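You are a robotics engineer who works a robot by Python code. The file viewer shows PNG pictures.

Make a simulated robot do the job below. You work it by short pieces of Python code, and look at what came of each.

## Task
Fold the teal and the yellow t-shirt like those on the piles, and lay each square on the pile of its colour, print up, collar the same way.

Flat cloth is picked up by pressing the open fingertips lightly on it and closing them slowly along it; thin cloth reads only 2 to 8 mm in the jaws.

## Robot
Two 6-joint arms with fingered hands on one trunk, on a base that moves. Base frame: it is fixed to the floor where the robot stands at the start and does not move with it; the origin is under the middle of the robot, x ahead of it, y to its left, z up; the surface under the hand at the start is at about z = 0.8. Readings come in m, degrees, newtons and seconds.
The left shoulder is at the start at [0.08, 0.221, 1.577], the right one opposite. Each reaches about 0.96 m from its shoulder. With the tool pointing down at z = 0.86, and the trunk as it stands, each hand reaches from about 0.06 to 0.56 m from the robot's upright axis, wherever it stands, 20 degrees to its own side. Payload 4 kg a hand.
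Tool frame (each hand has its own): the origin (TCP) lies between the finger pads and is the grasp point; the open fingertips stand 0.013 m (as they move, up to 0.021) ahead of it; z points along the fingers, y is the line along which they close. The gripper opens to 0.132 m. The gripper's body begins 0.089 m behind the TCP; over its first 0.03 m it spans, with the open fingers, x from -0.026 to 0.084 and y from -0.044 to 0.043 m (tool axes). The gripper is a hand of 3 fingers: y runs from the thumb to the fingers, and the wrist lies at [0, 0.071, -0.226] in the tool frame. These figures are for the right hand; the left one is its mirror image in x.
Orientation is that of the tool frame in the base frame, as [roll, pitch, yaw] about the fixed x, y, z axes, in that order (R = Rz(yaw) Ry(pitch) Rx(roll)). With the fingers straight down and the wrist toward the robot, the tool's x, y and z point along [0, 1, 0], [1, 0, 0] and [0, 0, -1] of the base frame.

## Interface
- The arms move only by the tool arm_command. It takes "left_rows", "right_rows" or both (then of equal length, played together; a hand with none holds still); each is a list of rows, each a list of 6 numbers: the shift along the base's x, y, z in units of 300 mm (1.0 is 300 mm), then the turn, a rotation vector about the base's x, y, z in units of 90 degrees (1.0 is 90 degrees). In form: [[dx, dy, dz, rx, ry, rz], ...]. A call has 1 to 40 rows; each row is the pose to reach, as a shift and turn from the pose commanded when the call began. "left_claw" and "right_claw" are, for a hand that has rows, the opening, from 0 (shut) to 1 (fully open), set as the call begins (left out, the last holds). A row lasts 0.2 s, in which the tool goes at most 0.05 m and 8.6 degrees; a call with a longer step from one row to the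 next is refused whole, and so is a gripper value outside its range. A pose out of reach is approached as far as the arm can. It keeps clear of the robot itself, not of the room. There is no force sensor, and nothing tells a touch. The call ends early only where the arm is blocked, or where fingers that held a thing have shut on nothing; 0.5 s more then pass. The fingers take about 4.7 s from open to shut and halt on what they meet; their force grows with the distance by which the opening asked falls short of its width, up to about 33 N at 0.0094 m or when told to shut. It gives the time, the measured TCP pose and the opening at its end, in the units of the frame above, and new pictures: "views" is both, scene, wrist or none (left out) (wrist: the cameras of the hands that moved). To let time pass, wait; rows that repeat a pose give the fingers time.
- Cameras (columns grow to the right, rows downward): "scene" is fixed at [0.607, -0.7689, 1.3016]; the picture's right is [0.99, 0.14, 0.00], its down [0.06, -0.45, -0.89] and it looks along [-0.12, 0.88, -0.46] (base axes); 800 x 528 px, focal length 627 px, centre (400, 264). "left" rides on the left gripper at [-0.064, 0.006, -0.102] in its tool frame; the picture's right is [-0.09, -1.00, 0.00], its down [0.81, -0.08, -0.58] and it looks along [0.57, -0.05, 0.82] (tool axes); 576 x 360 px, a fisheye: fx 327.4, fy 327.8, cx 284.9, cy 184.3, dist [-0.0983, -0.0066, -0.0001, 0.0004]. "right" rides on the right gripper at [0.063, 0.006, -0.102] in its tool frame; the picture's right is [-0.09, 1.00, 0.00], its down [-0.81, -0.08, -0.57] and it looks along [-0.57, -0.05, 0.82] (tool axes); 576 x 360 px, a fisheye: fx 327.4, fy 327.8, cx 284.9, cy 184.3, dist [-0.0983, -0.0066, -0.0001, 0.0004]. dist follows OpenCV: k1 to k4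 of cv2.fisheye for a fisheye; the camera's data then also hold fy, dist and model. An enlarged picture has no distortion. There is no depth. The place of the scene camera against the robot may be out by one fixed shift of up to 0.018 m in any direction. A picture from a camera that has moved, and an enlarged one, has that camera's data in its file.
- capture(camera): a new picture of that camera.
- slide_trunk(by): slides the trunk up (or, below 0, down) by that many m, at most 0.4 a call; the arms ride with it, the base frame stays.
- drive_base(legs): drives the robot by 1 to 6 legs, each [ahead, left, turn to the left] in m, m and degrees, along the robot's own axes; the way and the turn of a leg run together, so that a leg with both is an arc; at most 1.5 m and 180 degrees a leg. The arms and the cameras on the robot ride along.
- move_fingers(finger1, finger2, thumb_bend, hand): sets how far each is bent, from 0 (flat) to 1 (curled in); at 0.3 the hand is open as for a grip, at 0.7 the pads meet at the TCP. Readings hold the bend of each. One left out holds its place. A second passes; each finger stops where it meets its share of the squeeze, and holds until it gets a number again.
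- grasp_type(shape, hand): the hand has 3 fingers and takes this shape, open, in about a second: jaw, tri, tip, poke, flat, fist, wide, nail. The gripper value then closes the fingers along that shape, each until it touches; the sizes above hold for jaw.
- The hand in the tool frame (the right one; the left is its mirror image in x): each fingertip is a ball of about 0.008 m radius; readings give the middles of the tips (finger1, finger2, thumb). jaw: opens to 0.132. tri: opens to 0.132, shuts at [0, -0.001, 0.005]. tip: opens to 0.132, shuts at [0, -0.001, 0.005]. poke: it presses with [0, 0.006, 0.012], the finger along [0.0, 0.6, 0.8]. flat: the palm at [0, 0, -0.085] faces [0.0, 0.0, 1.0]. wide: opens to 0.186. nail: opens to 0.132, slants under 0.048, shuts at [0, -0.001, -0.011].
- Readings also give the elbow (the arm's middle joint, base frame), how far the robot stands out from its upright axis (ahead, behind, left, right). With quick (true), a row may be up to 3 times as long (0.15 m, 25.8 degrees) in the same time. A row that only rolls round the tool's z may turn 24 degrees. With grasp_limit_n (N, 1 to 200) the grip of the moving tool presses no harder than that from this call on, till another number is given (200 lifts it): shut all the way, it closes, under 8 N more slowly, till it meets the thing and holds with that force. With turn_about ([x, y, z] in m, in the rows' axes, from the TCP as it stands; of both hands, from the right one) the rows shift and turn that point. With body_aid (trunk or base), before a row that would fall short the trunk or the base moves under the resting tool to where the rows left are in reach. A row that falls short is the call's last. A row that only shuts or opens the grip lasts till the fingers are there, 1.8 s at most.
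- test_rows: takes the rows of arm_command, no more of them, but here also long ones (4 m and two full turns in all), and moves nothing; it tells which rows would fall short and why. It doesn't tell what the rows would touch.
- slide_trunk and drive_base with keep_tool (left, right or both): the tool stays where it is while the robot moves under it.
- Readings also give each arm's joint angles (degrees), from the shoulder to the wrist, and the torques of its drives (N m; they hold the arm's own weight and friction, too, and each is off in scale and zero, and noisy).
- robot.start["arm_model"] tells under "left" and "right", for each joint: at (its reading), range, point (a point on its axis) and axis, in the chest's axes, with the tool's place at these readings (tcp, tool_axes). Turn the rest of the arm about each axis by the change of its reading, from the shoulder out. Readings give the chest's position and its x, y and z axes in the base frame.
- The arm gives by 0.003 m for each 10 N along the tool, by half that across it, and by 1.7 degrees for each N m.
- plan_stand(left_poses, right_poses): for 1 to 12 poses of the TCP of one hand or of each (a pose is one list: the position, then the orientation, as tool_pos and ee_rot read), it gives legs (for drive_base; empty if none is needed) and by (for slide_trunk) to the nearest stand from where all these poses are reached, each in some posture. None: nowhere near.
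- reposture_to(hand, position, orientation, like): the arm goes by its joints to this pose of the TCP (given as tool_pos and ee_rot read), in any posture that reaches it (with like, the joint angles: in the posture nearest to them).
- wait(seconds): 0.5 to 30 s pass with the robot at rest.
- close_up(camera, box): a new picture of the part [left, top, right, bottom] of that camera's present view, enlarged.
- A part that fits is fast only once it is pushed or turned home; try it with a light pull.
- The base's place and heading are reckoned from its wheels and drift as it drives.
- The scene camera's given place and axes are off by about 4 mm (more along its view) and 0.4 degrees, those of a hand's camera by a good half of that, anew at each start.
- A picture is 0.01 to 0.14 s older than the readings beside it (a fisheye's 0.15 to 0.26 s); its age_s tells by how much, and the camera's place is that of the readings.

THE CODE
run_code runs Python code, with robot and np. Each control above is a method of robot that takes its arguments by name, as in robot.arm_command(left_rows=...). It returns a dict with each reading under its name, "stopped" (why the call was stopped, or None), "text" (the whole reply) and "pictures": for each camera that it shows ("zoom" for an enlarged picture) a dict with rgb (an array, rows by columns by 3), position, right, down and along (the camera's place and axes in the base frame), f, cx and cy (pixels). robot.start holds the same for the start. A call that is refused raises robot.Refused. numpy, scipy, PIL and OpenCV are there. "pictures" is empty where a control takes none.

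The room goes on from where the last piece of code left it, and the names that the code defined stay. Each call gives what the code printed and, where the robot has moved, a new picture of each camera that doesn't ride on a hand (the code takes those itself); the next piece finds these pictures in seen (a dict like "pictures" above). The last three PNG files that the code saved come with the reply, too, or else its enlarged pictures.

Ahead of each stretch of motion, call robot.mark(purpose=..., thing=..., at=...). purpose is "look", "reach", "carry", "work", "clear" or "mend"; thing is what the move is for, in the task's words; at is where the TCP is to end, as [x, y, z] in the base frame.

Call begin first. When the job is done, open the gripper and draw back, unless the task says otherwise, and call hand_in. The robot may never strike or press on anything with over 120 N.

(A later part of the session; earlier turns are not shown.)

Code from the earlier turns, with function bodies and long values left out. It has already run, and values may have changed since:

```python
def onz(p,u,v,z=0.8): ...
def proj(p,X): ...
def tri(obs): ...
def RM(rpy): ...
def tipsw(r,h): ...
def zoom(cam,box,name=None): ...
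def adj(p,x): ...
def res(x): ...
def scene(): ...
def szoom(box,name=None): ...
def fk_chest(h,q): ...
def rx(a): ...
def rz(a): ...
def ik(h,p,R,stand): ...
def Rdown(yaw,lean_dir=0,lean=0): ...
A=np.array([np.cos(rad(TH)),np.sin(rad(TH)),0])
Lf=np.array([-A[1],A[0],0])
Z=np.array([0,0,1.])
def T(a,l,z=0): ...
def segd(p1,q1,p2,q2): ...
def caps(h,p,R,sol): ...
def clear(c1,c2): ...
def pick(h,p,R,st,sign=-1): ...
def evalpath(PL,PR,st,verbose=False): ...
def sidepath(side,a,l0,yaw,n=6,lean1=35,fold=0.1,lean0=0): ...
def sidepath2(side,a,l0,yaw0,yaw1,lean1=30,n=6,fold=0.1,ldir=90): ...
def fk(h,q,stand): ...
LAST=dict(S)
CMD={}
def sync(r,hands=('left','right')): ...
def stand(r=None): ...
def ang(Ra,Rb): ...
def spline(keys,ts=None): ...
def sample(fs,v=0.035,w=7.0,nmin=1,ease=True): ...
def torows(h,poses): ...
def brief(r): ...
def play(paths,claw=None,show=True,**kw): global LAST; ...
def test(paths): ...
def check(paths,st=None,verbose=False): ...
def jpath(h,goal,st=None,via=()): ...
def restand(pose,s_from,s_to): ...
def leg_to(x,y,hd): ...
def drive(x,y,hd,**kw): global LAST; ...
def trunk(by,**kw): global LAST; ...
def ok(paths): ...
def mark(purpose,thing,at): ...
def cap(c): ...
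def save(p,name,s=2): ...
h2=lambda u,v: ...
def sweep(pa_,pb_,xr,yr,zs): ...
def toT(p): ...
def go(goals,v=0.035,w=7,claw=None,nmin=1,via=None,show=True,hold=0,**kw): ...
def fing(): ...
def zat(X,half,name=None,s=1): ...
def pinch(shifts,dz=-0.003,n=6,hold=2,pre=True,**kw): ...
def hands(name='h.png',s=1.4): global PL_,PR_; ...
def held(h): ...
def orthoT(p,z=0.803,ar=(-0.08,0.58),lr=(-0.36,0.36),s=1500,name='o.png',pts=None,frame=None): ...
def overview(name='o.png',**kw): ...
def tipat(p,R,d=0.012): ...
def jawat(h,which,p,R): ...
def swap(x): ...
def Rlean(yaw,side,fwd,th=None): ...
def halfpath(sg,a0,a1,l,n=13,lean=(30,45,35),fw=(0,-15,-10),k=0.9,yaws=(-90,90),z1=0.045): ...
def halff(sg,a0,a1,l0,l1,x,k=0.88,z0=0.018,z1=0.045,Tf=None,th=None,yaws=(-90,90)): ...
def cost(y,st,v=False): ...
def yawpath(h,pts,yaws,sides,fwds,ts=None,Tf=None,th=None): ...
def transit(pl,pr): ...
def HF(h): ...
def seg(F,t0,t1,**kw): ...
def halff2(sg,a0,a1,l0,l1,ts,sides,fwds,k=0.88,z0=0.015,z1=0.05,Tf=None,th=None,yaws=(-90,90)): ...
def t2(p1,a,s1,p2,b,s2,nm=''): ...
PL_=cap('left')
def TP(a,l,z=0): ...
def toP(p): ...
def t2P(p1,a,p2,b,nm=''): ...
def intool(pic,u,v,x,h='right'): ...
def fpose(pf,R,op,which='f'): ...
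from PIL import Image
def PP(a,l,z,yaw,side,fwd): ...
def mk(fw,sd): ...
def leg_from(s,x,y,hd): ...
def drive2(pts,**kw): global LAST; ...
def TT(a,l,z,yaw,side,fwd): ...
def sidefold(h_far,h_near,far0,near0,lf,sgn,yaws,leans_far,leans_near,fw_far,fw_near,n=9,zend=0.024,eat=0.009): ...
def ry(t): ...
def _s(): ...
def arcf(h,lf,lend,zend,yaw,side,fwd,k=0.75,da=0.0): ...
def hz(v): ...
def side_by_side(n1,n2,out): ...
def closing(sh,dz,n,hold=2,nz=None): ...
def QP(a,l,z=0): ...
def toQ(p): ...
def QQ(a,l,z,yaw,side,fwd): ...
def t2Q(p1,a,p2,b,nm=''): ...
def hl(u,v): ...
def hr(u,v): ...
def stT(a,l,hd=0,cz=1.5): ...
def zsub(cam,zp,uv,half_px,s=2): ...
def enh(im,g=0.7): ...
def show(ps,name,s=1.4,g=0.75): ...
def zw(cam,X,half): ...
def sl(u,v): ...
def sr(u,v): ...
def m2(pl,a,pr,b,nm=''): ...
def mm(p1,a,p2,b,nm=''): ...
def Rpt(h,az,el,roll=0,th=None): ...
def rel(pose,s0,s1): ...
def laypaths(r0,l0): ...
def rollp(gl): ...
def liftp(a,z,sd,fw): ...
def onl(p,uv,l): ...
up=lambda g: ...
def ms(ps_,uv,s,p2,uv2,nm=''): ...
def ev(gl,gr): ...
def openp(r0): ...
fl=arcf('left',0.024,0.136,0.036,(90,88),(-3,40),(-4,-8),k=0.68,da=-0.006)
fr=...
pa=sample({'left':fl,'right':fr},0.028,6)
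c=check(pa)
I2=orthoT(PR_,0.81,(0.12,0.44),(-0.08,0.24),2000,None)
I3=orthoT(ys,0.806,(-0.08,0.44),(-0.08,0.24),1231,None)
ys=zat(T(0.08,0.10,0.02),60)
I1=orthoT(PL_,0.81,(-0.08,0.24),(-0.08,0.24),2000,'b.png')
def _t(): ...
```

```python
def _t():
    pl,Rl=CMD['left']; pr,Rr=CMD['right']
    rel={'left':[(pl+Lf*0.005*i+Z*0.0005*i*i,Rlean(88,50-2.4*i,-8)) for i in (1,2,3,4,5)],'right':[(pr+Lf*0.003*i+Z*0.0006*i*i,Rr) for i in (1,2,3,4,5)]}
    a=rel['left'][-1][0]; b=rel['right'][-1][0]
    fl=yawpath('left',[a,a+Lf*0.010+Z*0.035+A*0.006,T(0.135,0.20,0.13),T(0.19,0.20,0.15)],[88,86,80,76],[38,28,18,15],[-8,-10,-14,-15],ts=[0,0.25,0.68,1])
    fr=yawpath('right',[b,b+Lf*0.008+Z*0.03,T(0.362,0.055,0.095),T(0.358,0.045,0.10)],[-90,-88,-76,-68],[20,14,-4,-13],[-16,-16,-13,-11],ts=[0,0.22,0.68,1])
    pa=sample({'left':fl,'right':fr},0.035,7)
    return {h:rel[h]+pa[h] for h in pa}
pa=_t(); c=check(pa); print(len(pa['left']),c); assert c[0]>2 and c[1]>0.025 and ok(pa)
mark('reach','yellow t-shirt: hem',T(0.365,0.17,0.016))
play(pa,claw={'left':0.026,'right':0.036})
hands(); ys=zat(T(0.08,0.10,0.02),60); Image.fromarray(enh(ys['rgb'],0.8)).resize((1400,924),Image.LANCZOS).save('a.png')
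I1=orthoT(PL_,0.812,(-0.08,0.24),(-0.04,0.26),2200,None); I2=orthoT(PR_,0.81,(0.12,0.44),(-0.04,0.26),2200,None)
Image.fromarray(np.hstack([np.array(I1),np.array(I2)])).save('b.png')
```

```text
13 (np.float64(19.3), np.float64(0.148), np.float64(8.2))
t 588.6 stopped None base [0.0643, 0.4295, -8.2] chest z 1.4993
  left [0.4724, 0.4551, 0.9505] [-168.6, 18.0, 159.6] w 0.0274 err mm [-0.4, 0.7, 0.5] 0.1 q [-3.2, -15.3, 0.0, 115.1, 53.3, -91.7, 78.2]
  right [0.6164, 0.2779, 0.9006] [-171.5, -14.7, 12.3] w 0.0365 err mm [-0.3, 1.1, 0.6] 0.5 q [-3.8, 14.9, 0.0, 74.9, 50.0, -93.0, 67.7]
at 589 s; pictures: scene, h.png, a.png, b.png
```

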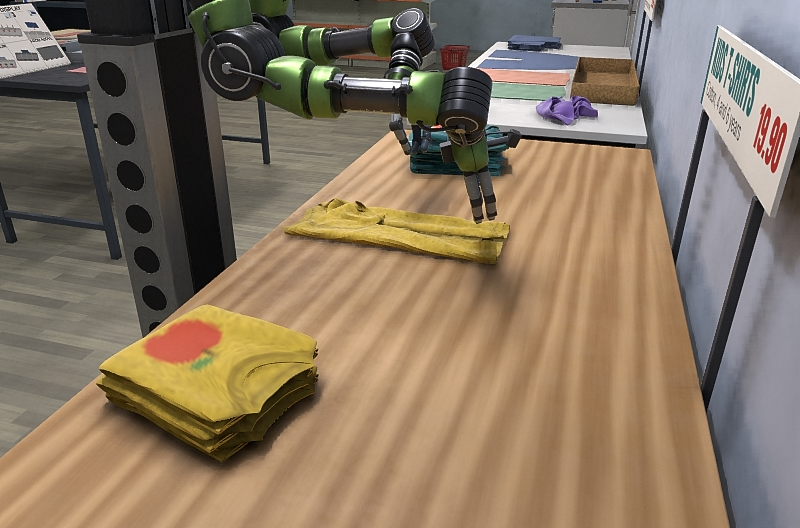

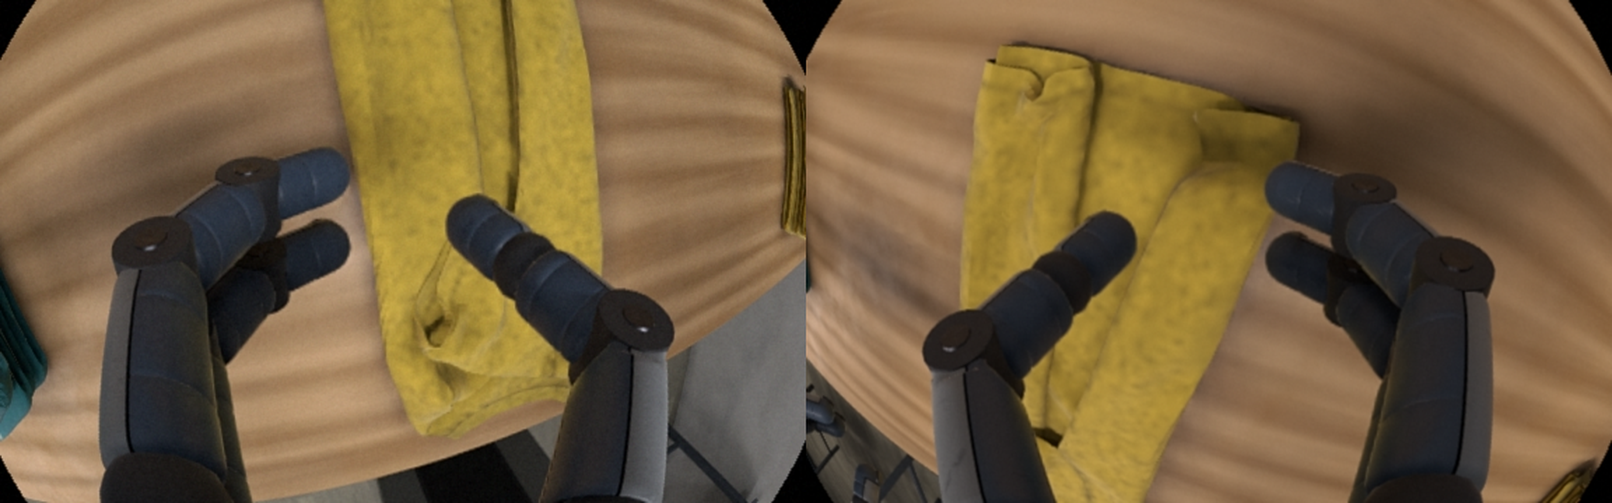

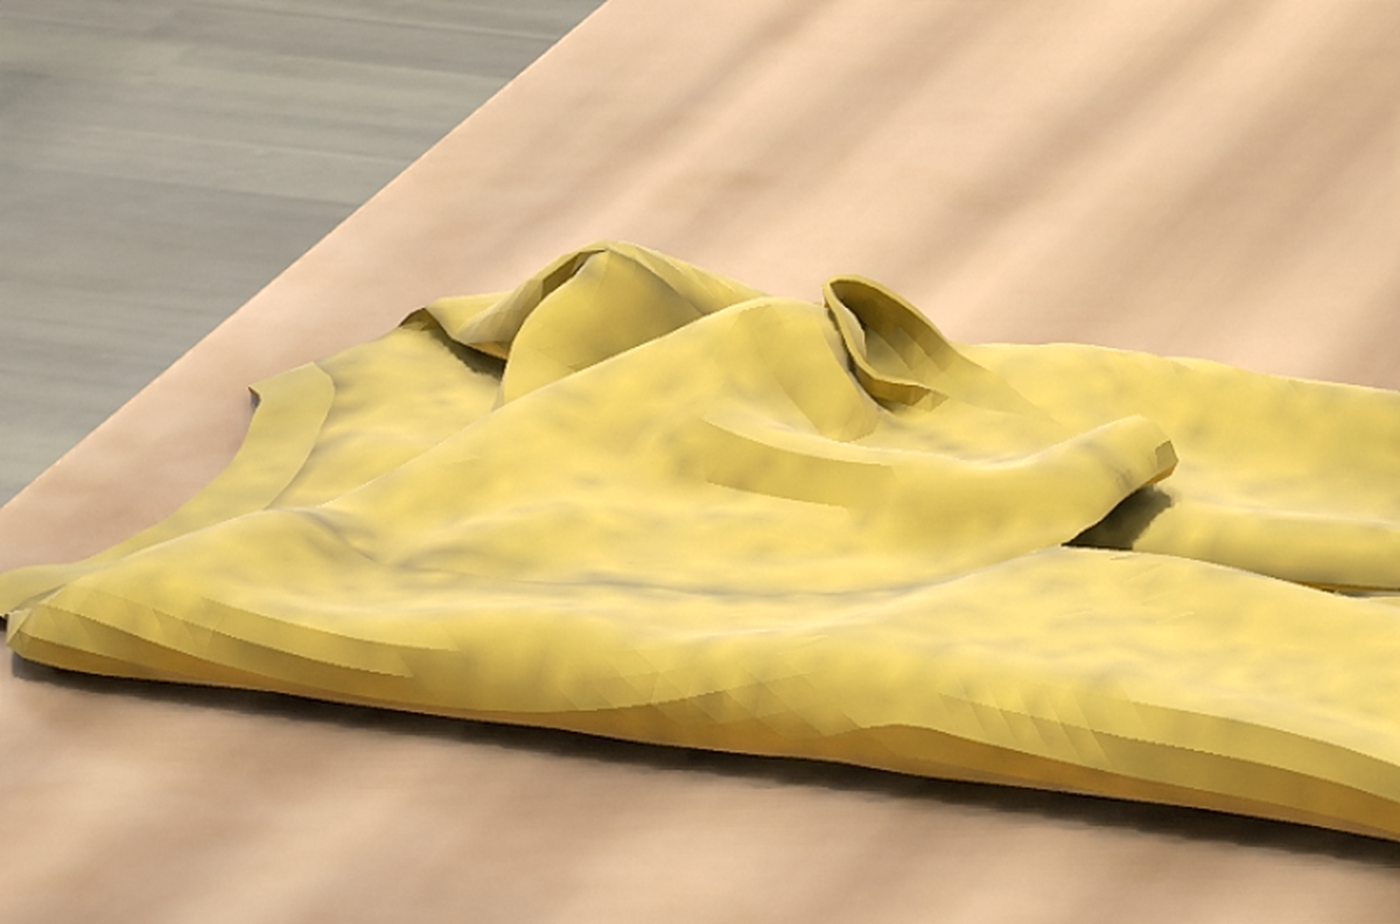

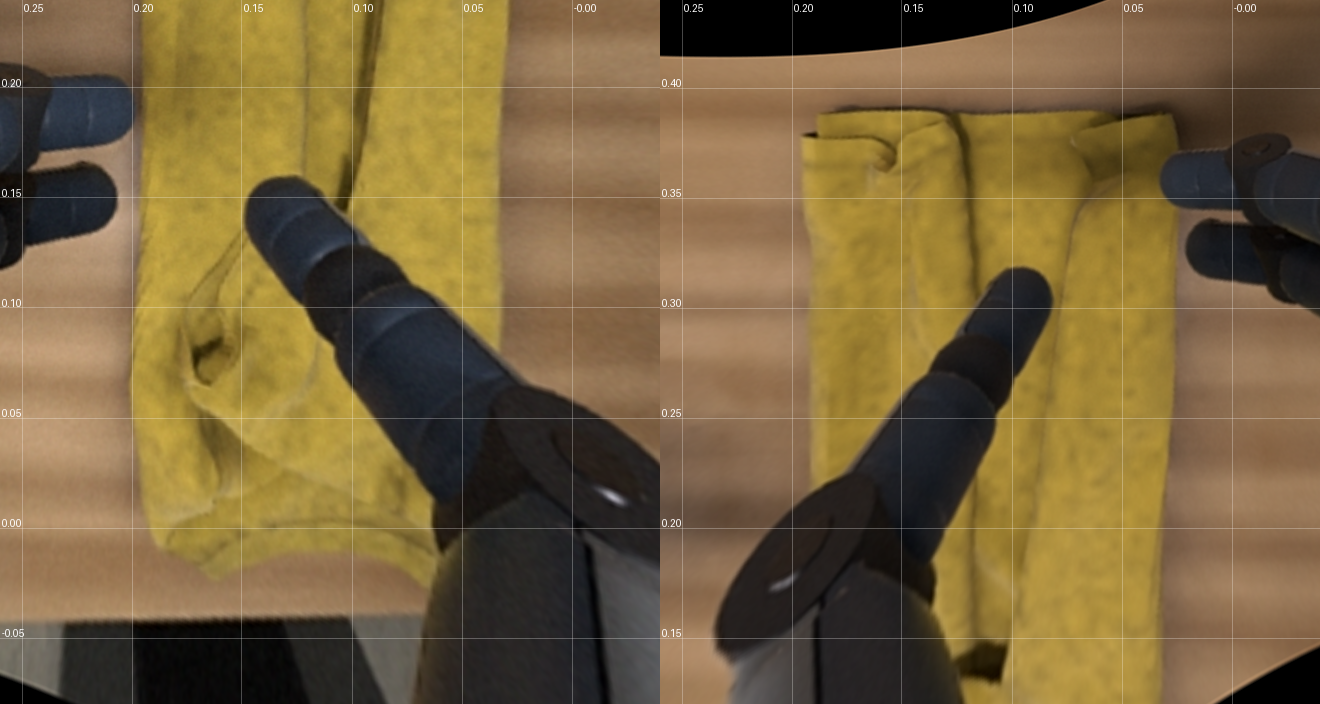

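```python
RL=Rlean(62,12,-5); RR=Rlean(-62,-12,-5)
gl=fpose(T(0.383,0.208,0.0085),RL,0.04); gr=fpose(T(0.381,0.0155,0.0085),RR,0.04)
print(toT(gl[0]),toT(gr[0]),evalpath([gl],[gr],stand()))
def halfp(p0s,aend=0.007,l1=(0.166,0.060)):
    fs={}
    for h,s,le in (('left',1,l1[0]),('right',-1,l1[1])):
        p0=toT(p0s[h]); l0=p0[1]; a0=p0[0]; D=a0-aend
        pts=[p0s[h]]+[T(a0-u*D,l0+(le-l0)*w,z) for u,w,z in ((0.06,0.1,0.056),(0.26,0.35,0.10),(0.52,0.6,0.115),(0.78,0.85,0.10),(0.955,1,0.062),(1,1,0.036))]
        fs[h]=yawpath(h,pts,s*np.array([62,56,34,2,-28,-45,-48]),s*np.array([12,20,33,38,33,25,22]),[-5,-14,-30,-38,-34,-27,-24],ts=[0,0.1,0.3,0.52,0.74,0.92,1])
    return sample(fs,0.035,7)
p0s={'left':gl[0]-0.02*hz(RL[:,1]),'right':gr[0]-0.02*hz(RR[:,1])}
print([toT(p) for p in p0s.values()])
for cz in (1.5,1.47):
    s_=(*stand()[:3],cz); print(cz,check(halfp(p0s),s_),evalpath([fpose(T(-0.008,0.209,0.0075),Rlean(-55,11.5,-8),0.056,'t')],[fpose(T(-0.008,0.017,0.0075),Rlean(55,-11.5,-8),0.056,'t')],s_))
```

```text
[0.3692 0.1847 0.0174] [0.3672 0.0388 0.0174] (np.float64(28.6), np.float64(0.076), 0)
[array([0.3596, 0.1672, 0.0174]), array([0.3576, 0.0563, 0.0174])]
1.5 (np.float64(27.0), np.float64(0.036), np.float64(11.1)) (np.float64(31.5), np.float64(0.002), 0)
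1.47 (np.float64(21.6), np.float64(0.036), np.float64(9.6)) (np.float64(26.7), np.float64(0.002), 0)
at 589 s; pictures: none, as the robot has not moved
```

```python
fl=spline([CMD['left'],TT(0.30,0.195,0.10,68,14,-11),(gl[0]+Z*0.022,RL)],[0,0.6,1])
fr=spline([CMD['right'],(gr[0]+Z*0.022,RR)])
pa=sample({'left':fl,'right':fr},0.035,6); c=check(pa); print(c); assert c[0]>2 and c[1]>0.025 and ok(pa)
play(pa,claw={'left':0.04,'right':0.04})
yl17=zw('left',T(0.37,0.185,0.01),130); yr17=zw('right',T(0.37,0.04,0.01),130); show([yl17,yr17],'a.png')
print([(proj(yl17,x-0.022*Z)*1.4).round() for x in tipsw(LAST,'left')],[(proj(yr17,x-0.022*Z)*1.4+[806,0]).round() for x in tipsw(LAST,'right')])
```

```text
(np.float64(18.6), np.float64(0.076), np.float64(13.5))
t 591.3 stopped None base [0.0643, 0.4295, -8.2] chest z 1.4993
  left [0.6485, 0.4134, 0.839] [-171.4, 10.2, 144.3] w 0.0403 err mm [0.5, -0.1, -0.4] 0.4 q [-5.1, 25.4, 0.0, 49.3, 47.7, -89.7, 56.3]
  right [0.6251, 0.2705, 0.8399] [-171.3, -10.0, 18.6] w 0.0403 err mm [0.2, 1.2, 0.5] 0.5 q [-3.6, 24.6, 0.0, 50.7, 47.3, -91.2, 56.0]
[array([270., 376.]), array([272., 492.]), array([586., 471.])] [array([1342.,  399.]), array([1334.,  515.]), array([1021.,  485.])]
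at 591 s; pictures: scene, a.png
```

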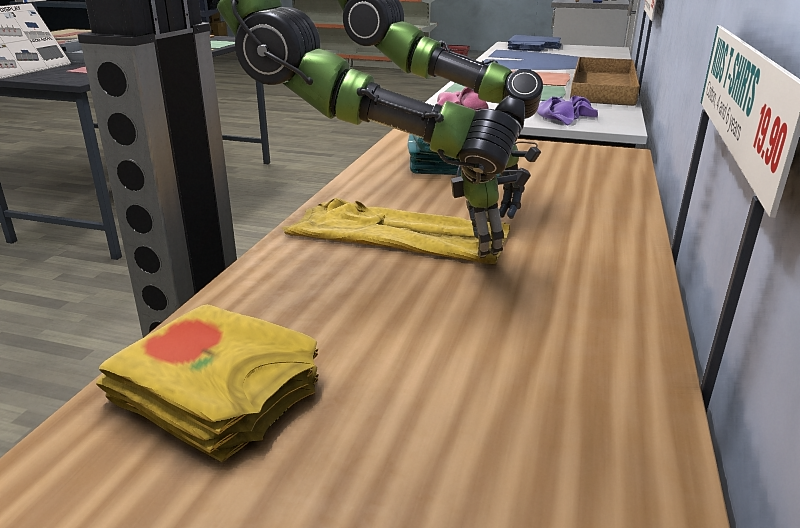

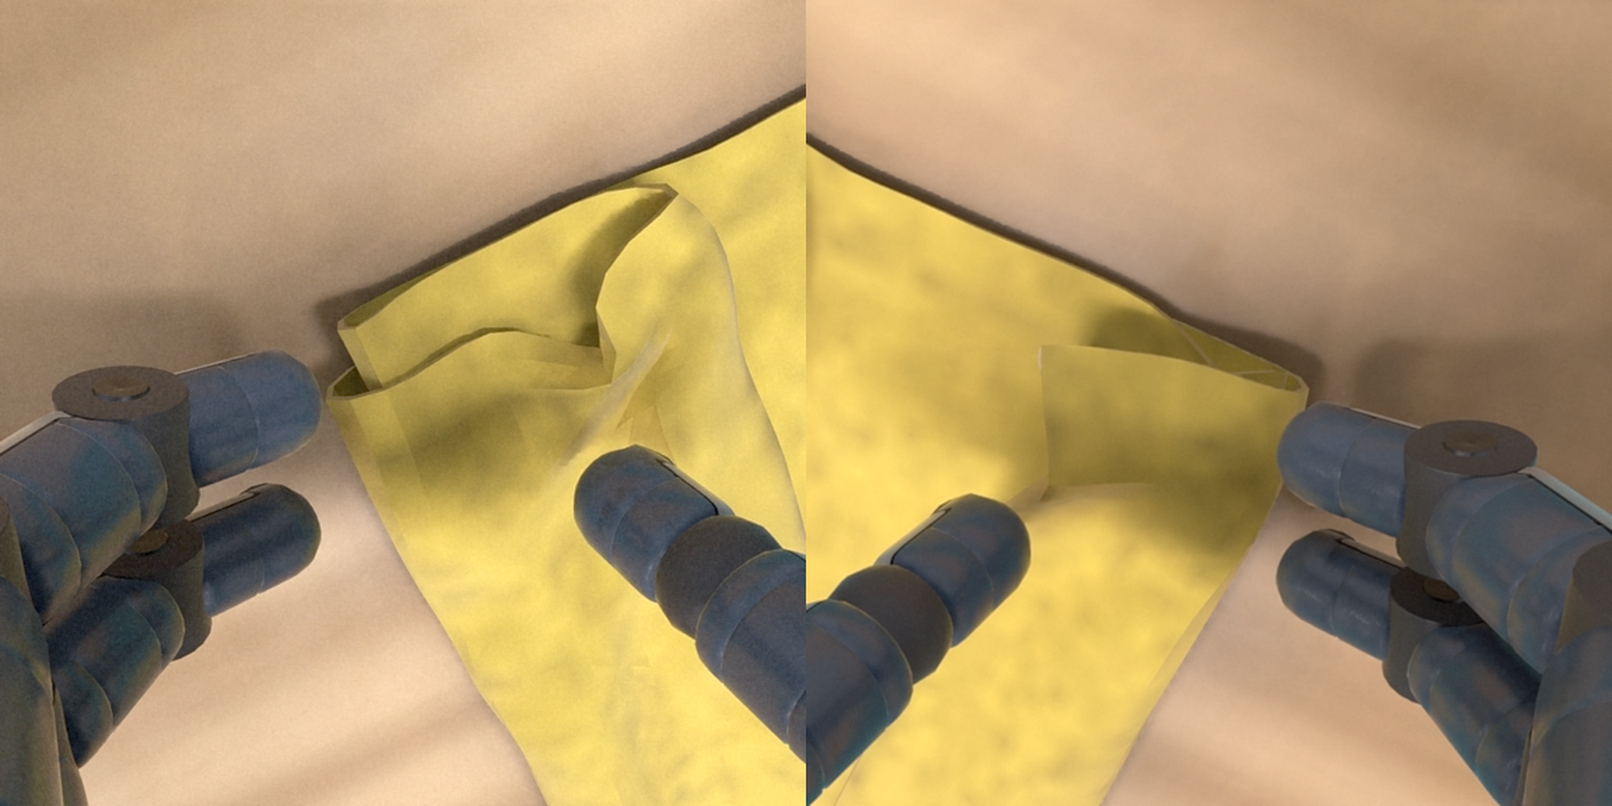

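```python
gr=fpose(T(0.381,0.0155,0.0085)+0.004*hz(RR[:,1]),RR,0.035)
go({'left':gl,'right':gr},v=0.01,claw={'left':0.04,'right':0.035},show=False)
print([toT(x) for h in ('left','right') for x in tipsw(LAST,h)])
pinch({'left':-hz(RL[:,1])*0.02,'right':-hz(RR[:,1])*0.017},dz=-0.002,n=7,hold=2)
print(held('left'),held('right'),LAST['left_bend'],LAST['right_bend'],toT(CMD['left'][0]),toT(CMD['right'][0]))
yl17=zw('left',CMD['left'][0],130); yr17=zw('right',CMD['right'][0],130); show([yl17,yr17],'a.png')
```

```text
[array([0.3936, 0.2035, 0.0133]), array([0.3729, 0.2133, 0.0092]), array([0.3558, 0.1605, 0.0209]), array([0.3936, 0.0186, 0.0127]), array([0.3712, 0.0095, 0.0089]), array([0.3591, 0.057 , 0.0197])]
t 594.9 stopped None base [0.0643, 0.4296, -8.2] chest z 1.4993
  left [0.6378, 0.3993, 0.8185] [-171.8, 10.2, 144.3] w 0.0 err mm [1.9, 1.8, 3.1] 0.3 q [-7.1, 26.0, 0.0, 44.6, 48.0, -85.3, 54.5]
  right [0.6222, 0.2804, 0.817] [-171.6, -10.0, 18.7] w 0.0 err mm [0.9, 1.2, 2.0] 0.3 q [-4.7, 26.3, 0.0, 43.8, 47.5, -86.8, 52.8]
0.0173 0.0128 [0.7, 0.7, 0.7] [0.7, 0.7, 0.7] [0.3596 0.1672 0.0154] [0.3622 0.048  0.015 ]
at 595 s; pictures: scene, a.png
```

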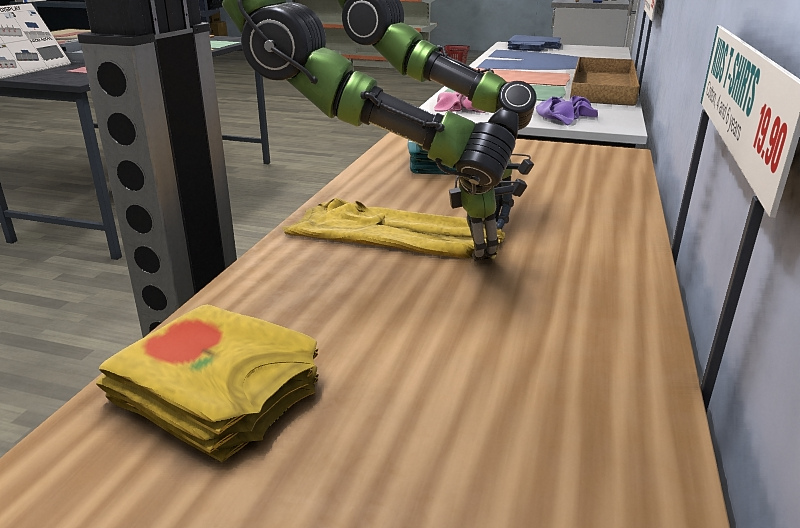

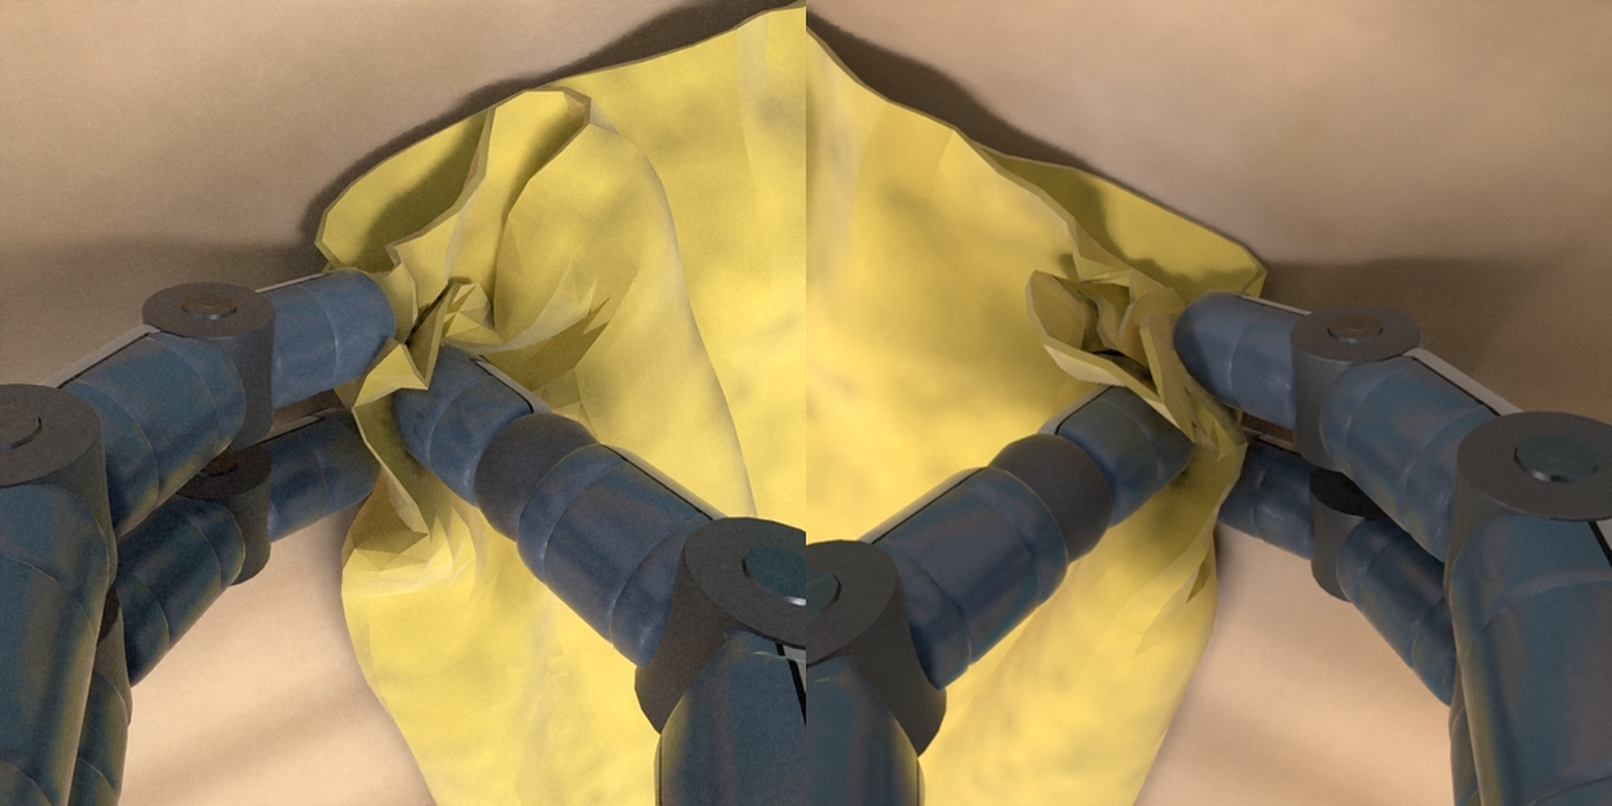

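```python
import linecache, inspect
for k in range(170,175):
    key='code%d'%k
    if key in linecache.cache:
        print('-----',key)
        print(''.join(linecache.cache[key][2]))
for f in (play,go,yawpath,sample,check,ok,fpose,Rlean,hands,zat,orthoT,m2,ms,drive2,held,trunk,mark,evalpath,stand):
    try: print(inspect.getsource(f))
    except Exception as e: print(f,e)
hands(); ps=zat(T(0.18,0.11,0.02),130,'z1.png',1)
```

```text
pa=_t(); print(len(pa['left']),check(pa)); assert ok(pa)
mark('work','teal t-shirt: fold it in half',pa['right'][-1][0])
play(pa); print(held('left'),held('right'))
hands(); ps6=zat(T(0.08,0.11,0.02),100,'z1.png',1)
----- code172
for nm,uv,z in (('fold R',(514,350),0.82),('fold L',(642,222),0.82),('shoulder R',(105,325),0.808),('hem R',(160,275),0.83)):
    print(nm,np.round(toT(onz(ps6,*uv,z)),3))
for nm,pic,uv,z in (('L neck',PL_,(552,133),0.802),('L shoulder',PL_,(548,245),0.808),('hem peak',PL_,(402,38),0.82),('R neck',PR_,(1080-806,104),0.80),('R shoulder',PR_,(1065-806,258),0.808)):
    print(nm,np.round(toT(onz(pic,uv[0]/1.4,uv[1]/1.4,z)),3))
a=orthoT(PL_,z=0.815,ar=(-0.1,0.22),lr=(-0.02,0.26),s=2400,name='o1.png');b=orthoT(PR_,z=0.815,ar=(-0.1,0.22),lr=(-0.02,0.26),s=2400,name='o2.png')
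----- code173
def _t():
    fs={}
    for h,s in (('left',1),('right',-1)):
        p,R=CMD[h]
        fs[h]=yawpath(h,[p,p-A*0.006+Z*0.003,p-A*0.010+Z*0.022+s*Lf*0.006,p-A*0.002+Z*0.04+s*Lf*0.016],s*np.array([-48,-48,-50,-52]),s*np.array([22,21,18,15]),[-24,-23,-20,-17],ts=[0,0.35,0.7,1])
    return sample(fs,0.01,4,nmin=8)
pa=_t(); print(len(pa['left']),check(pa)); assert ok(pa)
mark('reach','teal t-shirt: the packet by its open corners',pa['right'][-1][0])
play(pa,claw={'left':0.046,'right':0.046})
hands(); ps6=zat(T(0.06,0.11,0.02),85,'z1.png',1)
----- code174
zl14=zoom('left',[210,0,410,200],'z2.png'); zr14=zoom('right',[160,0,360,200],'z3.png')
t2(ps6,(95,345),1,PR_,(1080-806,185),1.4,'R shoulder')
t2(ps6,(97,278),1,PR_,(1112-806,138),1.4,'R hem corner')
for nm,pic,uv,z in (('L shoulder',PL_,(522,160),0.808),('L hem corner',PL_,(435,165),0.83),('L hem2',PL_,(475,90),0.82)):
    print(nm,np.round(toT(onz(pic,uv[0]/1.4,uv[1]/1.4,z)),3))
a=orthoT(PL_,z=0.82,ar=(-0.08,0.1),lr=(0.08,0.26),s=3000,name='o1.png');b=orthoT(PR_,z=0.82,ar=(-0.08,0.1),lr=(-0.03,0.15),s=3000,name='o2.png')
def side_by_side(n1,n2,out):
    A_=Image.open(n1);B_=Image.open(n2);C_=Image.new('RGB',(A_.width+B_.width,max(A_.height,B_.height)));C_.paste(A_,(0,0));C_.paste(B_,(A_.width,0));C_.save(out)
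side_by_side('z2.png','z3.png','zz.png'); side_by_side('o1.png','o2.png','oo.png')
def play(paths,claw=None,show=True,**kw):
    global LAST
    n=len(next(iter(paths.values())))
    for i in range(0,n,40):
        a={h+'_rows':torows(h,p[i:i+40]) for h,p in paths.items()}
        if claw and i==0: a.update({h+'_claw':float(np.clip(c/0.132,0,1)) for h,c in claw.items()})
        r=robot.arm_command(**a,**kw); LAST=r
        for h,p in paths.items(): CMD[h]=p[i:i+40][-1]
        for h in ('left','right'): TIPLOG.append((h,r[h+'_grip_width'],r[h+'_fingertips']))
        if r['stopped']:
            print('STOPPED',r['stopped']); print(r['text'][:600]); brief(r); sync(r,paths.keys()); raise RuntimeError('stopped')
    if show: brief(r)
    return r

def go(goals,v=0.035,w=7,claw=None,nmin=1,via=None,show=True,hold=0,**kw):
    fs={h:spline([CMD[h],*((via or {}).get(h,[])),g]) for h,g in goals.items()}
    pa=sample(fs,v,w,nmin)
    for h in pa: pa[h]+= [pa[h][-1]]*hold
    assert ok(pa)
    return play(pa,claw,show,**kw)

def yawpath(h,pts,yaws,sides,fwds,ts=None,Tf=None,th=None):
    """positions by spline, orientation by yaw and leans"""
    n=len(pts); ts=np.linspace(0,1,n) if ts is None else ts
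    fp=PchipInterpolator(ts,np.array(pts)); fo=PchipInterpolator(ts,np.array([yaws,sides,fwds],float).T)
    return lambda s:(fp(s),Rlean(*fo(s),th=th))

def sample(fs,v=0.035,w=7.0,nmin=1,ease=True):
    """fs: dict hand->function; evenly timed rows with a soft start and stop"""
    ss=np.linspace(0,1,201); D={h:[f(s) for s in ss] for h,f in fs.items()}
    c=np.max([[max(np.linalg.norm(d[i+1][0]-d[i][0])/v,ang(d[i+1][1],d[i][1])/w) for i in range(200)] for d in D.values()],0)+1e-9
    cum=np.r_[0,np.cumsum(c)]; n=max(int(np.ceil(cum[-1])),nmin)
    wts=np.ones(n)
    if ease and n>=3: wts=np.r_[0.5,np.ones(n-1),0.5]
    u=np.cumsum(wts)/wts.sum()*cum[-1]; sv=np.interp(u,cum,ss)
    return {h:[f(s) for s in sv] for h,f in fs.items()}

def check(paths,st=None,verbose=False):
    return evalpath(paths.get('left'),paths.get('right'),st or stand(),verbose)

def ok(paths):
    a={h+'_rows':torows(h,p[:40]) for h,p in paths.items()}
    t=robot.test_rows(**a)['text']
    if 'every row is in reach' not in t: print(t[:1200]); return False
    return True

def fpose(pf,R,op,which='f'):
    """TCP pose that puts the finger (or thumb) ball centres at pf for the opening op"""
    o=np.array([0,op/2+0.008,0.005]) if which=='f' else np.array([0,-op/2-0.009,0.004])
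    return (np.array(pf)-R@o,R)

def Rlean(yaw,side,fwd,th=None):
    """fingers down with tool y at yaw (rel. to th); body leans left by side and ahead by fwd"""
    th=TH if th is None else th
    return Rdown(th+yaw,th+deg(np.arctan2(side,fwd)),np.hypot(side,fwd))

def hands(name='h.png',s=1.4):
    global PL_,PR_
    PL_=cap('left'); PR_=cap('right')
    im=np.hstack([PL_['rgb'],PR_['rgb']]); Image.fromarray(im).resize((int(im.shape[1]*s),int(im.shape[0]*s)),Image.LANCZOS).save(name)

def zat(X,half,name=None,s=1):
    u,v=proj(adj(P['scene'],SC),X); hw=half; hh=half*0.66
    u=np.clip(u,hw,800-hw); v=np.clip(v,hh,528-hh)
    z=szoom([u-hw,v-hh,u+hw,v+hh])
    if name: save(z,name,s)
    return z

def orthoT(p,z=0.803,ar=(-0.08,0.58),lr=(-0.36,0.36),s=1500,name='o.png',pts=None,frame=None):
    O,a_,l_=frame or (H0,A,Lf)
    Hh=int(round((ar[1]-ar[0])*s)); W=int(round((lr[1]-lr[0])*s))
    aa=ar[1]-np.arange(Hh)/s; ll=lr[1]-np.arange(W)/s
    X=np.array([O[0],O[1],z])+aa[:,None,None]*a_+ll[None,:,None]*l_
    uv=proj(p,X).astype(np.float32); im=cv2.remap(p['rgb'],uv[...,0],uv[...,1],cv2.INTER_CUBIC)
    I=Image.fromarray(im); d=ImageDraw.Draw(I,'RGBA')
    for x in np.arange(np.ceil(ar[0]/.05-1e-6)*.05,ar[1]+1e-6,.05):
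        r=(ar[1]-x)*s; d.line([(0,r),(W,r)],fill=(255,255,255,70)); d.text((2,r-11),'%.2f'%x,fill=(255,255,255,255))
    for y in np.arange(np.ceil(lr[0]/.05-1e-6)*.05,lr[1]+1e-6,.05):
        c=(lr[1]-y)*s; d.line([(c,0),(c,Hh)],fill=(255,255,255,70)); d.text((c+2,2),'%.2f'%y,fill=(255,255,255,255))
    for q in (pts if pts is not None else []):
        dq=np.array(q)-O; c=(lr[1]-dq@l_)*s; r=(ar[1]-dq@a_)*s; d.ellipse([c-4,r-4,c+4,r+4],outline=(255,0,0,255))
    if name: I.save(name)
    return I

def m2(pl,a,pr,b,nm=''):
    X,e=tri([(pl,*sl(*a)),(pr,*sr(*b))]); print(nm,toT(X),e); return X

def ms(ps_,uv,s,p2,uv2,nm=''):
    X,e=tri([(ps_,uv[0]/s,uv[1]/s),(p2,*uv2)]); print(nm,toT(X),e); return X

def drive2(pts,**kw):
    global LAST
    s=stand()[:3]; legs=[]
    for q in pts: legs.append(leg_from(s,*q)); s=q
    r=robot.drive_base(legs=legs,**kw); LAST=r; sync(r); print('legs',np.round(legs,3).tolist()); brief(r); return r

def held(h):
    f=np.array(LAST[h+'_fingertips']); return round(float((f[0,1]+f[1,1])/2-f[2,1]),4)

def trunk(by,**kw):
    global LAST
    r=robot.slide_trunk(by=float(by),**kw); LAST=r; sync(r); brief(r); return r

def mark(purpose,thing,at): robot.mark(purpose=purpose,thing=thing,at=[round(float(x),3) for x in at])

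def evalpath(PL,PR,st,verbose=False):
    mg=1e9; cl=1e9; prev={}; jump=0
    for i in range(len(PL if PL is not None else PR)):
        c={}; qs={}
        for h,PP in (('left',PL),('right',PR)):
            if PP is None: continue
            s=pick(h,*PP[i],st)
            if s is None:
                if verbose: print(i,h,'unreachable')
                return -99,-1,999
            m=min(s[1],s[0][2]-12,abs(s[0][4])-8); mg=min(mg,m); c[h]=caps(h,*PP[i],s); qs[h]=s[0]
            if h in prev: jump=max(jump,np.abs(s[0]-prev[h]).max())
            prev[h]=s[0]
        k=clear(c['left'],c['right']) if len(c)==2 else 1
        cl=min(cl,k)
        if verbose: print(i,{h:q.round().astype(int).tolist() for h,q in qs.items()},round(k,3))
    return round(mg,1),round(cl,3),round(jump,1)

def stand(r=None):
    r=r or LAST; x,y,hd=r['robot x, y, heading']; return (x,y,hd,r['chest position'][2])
at 595 s; pictures: h.png, z1.png
```

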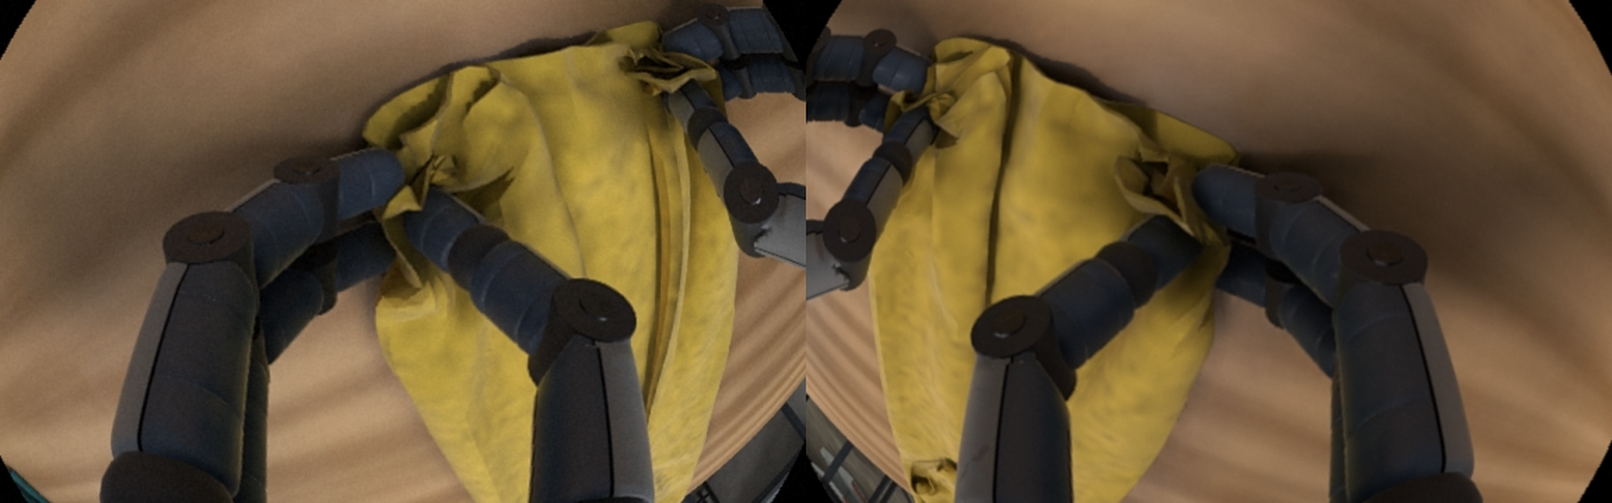

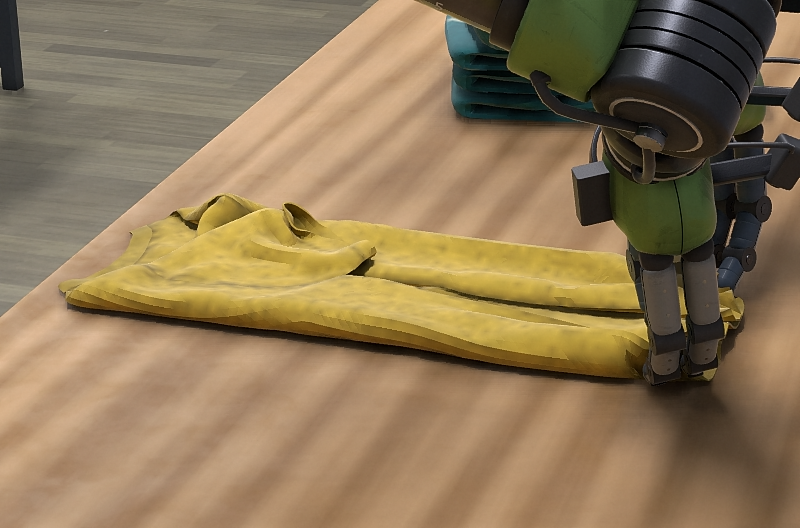

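```python
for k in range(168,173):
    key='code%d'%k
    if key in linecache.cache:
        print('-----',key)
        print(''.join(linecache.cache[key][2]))
pa=halfp({h:CMD[h][0] for h in CMD},aend=0.007,l1=(0.171,0.054))
print(len(pa['left']),check(pa),ok(pa))
for i in range(len(pa['left'])): print(np.round(toT(pa['left'][i][0]),3),np.round(toT(pa['right'][i][0]),3))
```

```text
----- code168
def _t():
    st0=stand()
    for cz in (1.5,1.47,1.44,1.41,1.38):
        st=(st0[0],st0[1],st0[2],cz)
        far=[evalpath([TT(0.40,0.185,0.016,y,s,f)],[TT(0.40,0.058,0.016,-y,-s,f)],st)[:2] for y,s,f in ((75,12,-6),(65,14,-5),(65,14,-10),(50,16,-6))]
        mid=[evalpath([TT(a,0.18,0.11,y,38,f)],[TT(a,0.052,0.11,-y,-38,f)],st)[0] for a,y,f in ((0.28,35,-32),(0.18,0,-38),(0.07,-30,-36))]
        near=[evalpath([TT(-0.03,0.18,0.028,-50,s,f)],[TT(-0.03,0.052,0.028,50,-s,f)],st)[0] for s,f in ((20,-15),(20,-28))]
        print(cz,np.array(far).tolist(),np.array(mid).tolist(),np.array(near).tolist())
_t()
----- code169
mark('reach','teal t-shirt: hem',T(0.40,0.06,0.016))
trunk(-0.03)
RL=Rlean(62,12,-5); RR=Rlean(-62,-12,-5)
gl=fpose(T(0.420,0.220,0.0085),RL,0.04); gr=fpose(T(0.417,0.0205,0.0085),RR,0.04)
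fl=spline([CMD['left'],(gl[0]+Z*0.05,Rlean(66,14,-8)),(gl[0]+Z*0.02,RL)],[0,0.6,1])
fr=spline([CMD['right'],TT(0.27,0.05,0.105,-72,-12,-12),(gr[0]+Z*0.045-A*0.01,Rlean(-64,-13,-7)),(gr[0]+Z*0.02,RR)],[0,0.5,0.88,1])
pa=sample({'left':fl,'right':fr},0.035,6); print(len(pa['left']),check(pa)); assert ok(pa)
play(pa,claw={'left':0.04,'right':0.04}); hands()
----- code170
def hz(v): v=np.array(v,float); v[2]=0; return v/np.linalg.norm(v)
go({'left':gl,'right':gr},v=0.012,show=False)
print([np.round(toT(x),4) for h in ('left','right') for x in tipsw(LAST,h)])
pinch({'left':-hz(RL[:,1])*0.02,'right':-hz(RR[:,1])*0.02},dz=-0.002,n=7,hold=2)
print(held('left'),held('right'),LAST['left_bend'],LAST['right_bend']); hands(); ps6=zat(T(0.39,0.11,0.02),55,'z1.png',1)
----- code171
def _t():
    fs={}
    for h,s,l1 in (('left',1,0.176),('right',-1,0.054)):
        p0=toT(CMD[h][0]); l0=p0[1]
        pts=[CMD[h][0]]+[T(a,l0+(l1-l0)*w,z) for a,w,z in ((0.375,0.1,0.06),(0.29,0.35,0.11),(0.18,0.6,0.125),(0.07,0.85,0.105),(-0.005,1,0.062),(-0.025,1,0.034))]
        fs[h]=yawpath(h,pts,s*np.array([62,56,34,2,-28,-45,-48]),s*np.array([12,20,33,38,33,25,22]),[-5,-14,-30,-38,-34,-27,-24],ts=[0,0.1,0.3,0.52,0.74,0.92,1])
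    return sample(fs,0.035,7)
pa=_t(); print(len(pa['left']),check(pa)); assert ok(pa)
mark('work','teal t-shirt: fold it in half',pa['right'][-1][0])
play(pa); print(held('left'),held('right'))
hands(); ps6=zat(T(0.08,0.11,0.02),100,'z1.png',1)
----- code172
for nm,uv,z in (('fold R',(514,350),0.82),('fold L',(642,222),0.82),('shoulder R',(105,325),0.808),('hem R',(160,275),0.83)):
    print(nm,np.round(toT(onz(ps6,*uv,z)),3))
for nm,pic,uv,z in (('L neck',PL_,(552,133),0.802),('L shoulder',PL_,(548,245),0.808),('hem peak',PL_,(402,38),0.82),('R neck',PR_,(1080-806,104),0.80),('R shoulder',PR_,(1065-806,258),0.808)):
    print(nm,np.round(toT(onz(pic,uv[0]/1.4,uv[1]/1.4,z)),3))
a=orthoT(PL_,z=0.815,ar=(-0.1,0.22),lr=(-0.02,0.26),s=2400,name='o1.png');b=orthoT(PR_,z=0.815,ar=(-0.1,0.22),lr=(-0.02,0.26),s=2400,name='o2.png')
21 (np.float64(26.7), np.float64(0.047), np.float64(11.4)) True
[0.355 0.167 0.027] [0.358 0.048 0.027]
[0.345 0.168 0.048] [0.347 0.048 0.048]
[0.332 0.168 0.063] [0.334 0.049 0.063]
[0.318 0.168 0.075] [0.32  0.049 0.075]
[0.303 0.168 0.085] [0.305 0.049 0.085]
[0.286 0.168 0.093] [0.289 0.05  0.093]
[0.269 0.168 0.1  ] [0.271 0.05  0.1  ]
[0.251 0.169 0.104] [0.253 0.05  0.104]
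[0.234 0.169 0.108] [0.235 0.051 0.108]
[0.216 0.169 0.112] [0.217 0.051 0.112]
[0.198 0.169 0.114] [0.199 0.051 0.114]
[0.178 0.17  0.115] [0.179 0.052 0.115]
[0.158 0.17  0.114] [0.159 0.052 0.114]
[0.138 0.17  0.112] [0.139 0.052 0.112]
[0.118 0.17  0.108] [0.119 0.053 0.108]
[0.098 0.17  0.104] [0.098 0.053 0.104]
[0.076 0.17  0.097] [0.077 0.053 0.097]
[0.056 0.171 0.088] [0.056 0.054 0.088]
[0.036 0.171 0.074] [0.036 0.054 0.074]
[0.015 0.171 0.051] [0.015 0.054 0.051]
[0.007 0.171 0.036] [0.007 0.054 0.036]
at 595 s; pictures: scene
```

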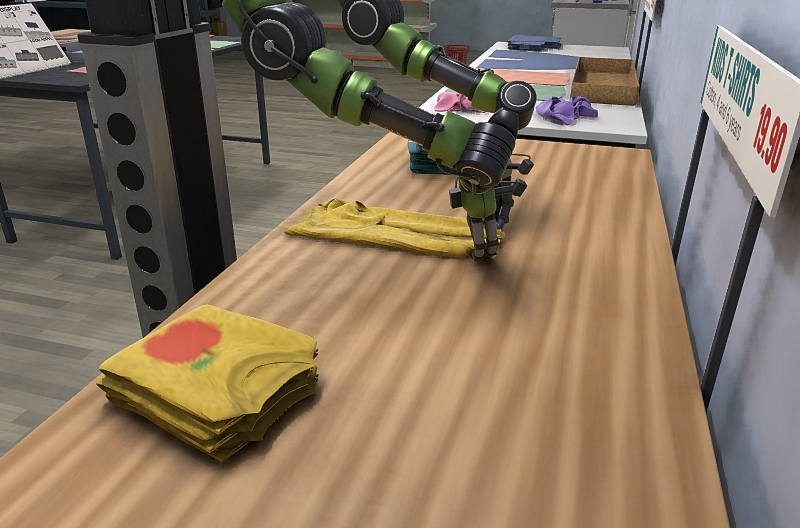

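```python
mark('work','yellow t-shirt: fold it in half',pa['right'][-1][0])
play(pa); print(held('left'),held('right'))
hands(); ps6=zat(T(0.08,0.11,0.02),100,'z1.png',1)
```

```text
t 600.8 stopped None base [0.0643, 0.4295, -8.2] chest z 1.4993
  left [0.2879, 0.4524, 0.8361] [147.8, -2.7, 34.4] w 0.0 err mm [0.4, 0.2, 0.1] 0.4 q [-55.7, -32.5, 0.0, 112.3, -1.5, -87.8, 8.9]
  right [0.2708, 0.3373, 0.8366] [148.0, 2.8, 128.8] w 0.0 err mm [0.1, 0.9, 0.6] 0.5 q [-52.9, -34.1, 0.0, 113.1, -1.9, -87.2, 6.1]
0.0142 0.0129
at 601 s; pictures: scene, h.png, z1.png
```

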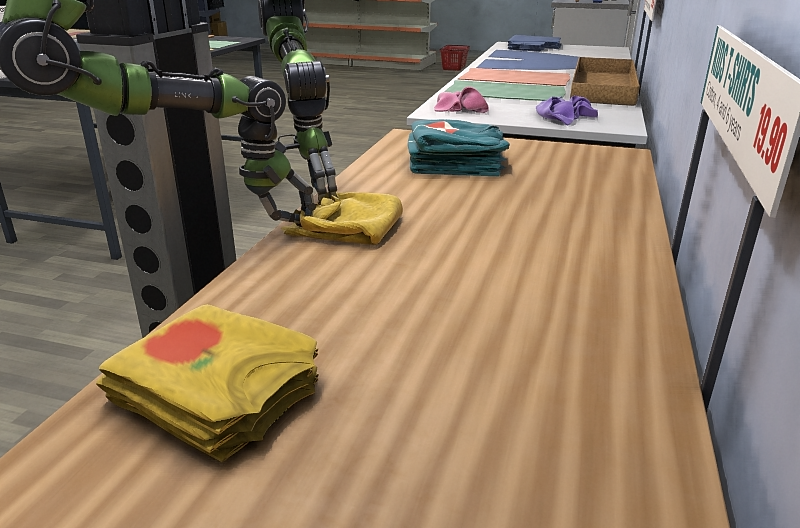

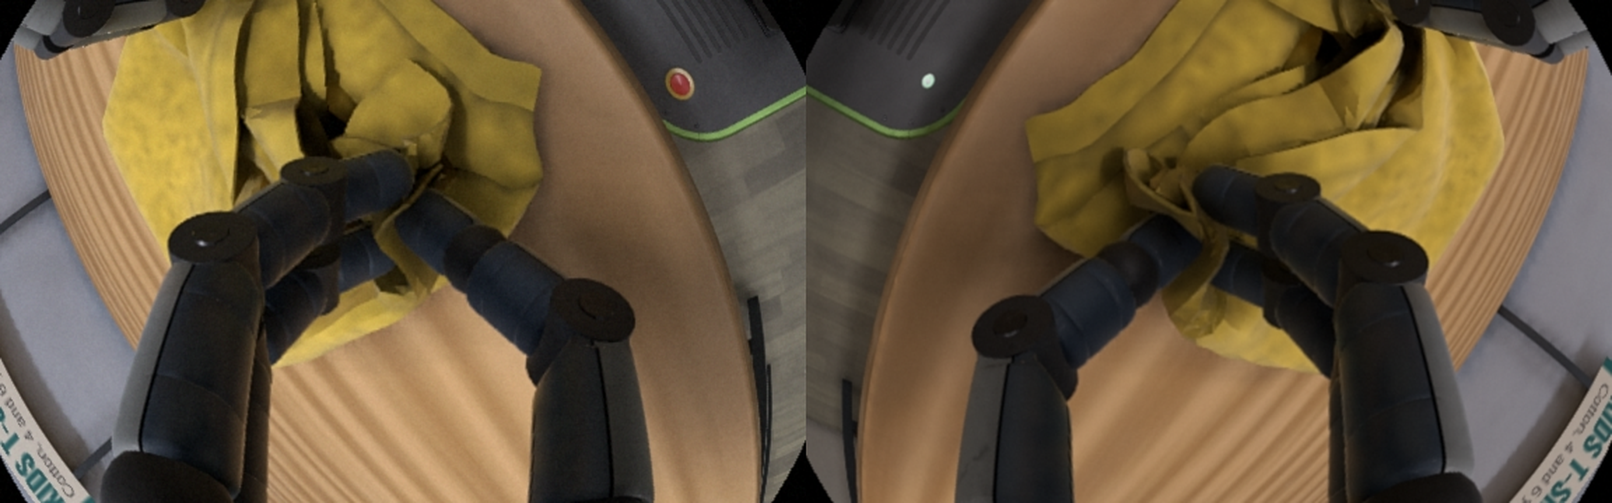

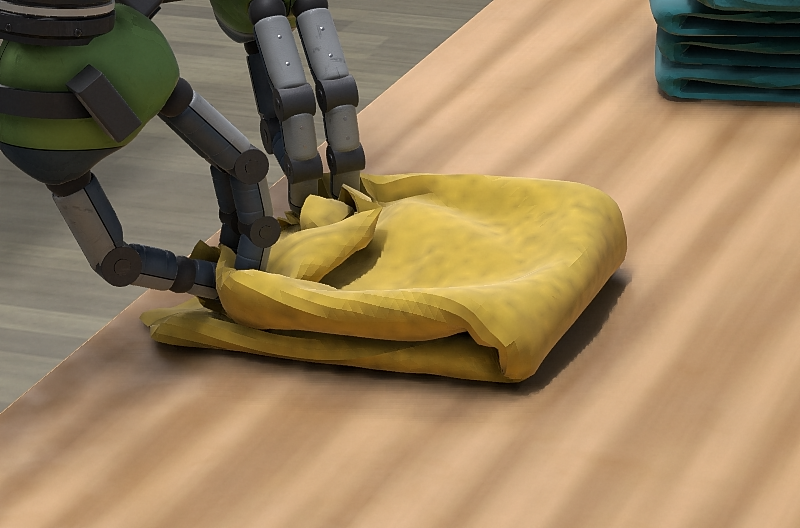

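```python
for nm,uv,z in (('fold R',(520,378),0.805),('fold R top',(515,335),0.83),('fold L',(625,235),0.822),('shoulder R',(152,338),0.806),('neck R',(141,318),0.803),('hem R',(222,262),0.84),('flap tip',(380,210),0.845)):
    print(nm,np.round(toT(onz(ps6,*uv,z)),3))
a=orthoT(PL_,z=0.825,ar=(-0.06,0.22),lr=(-0.02,0.24),s=2600,name='o1.png');b=orthoT(PR_,z=0.825,ar=(-0.06,0.22),lr=(-0.02,0.24),s=2600,name='o2.png')
side_by_side('o1.png','o2.png','oo.png')
zl14=zoom('left',[140,0,400,200],'z2.png'); zr14=zoom('right',[150,0,480,200],'z3.png')
side_by_side('z2.png','z3.png','zz.png')
ps7=zat(T(0.04,0.11,0.03),50,'z1.png',1)
```

```text
fold R [0.168 0.032 0.005]
fold R top [0.168 0.025 0.03 ]
fold L [0.177 0.178 0.022]
shoulder R [-0.017  0.021  0.006]
neck R [-0.036  0.048  0.003]
hem R [0.012 0.045 0.04 ]
flap tip [0.065 0.12  0.045]
at 602 s; pictures: z3.png, zz.png, z1.png
```

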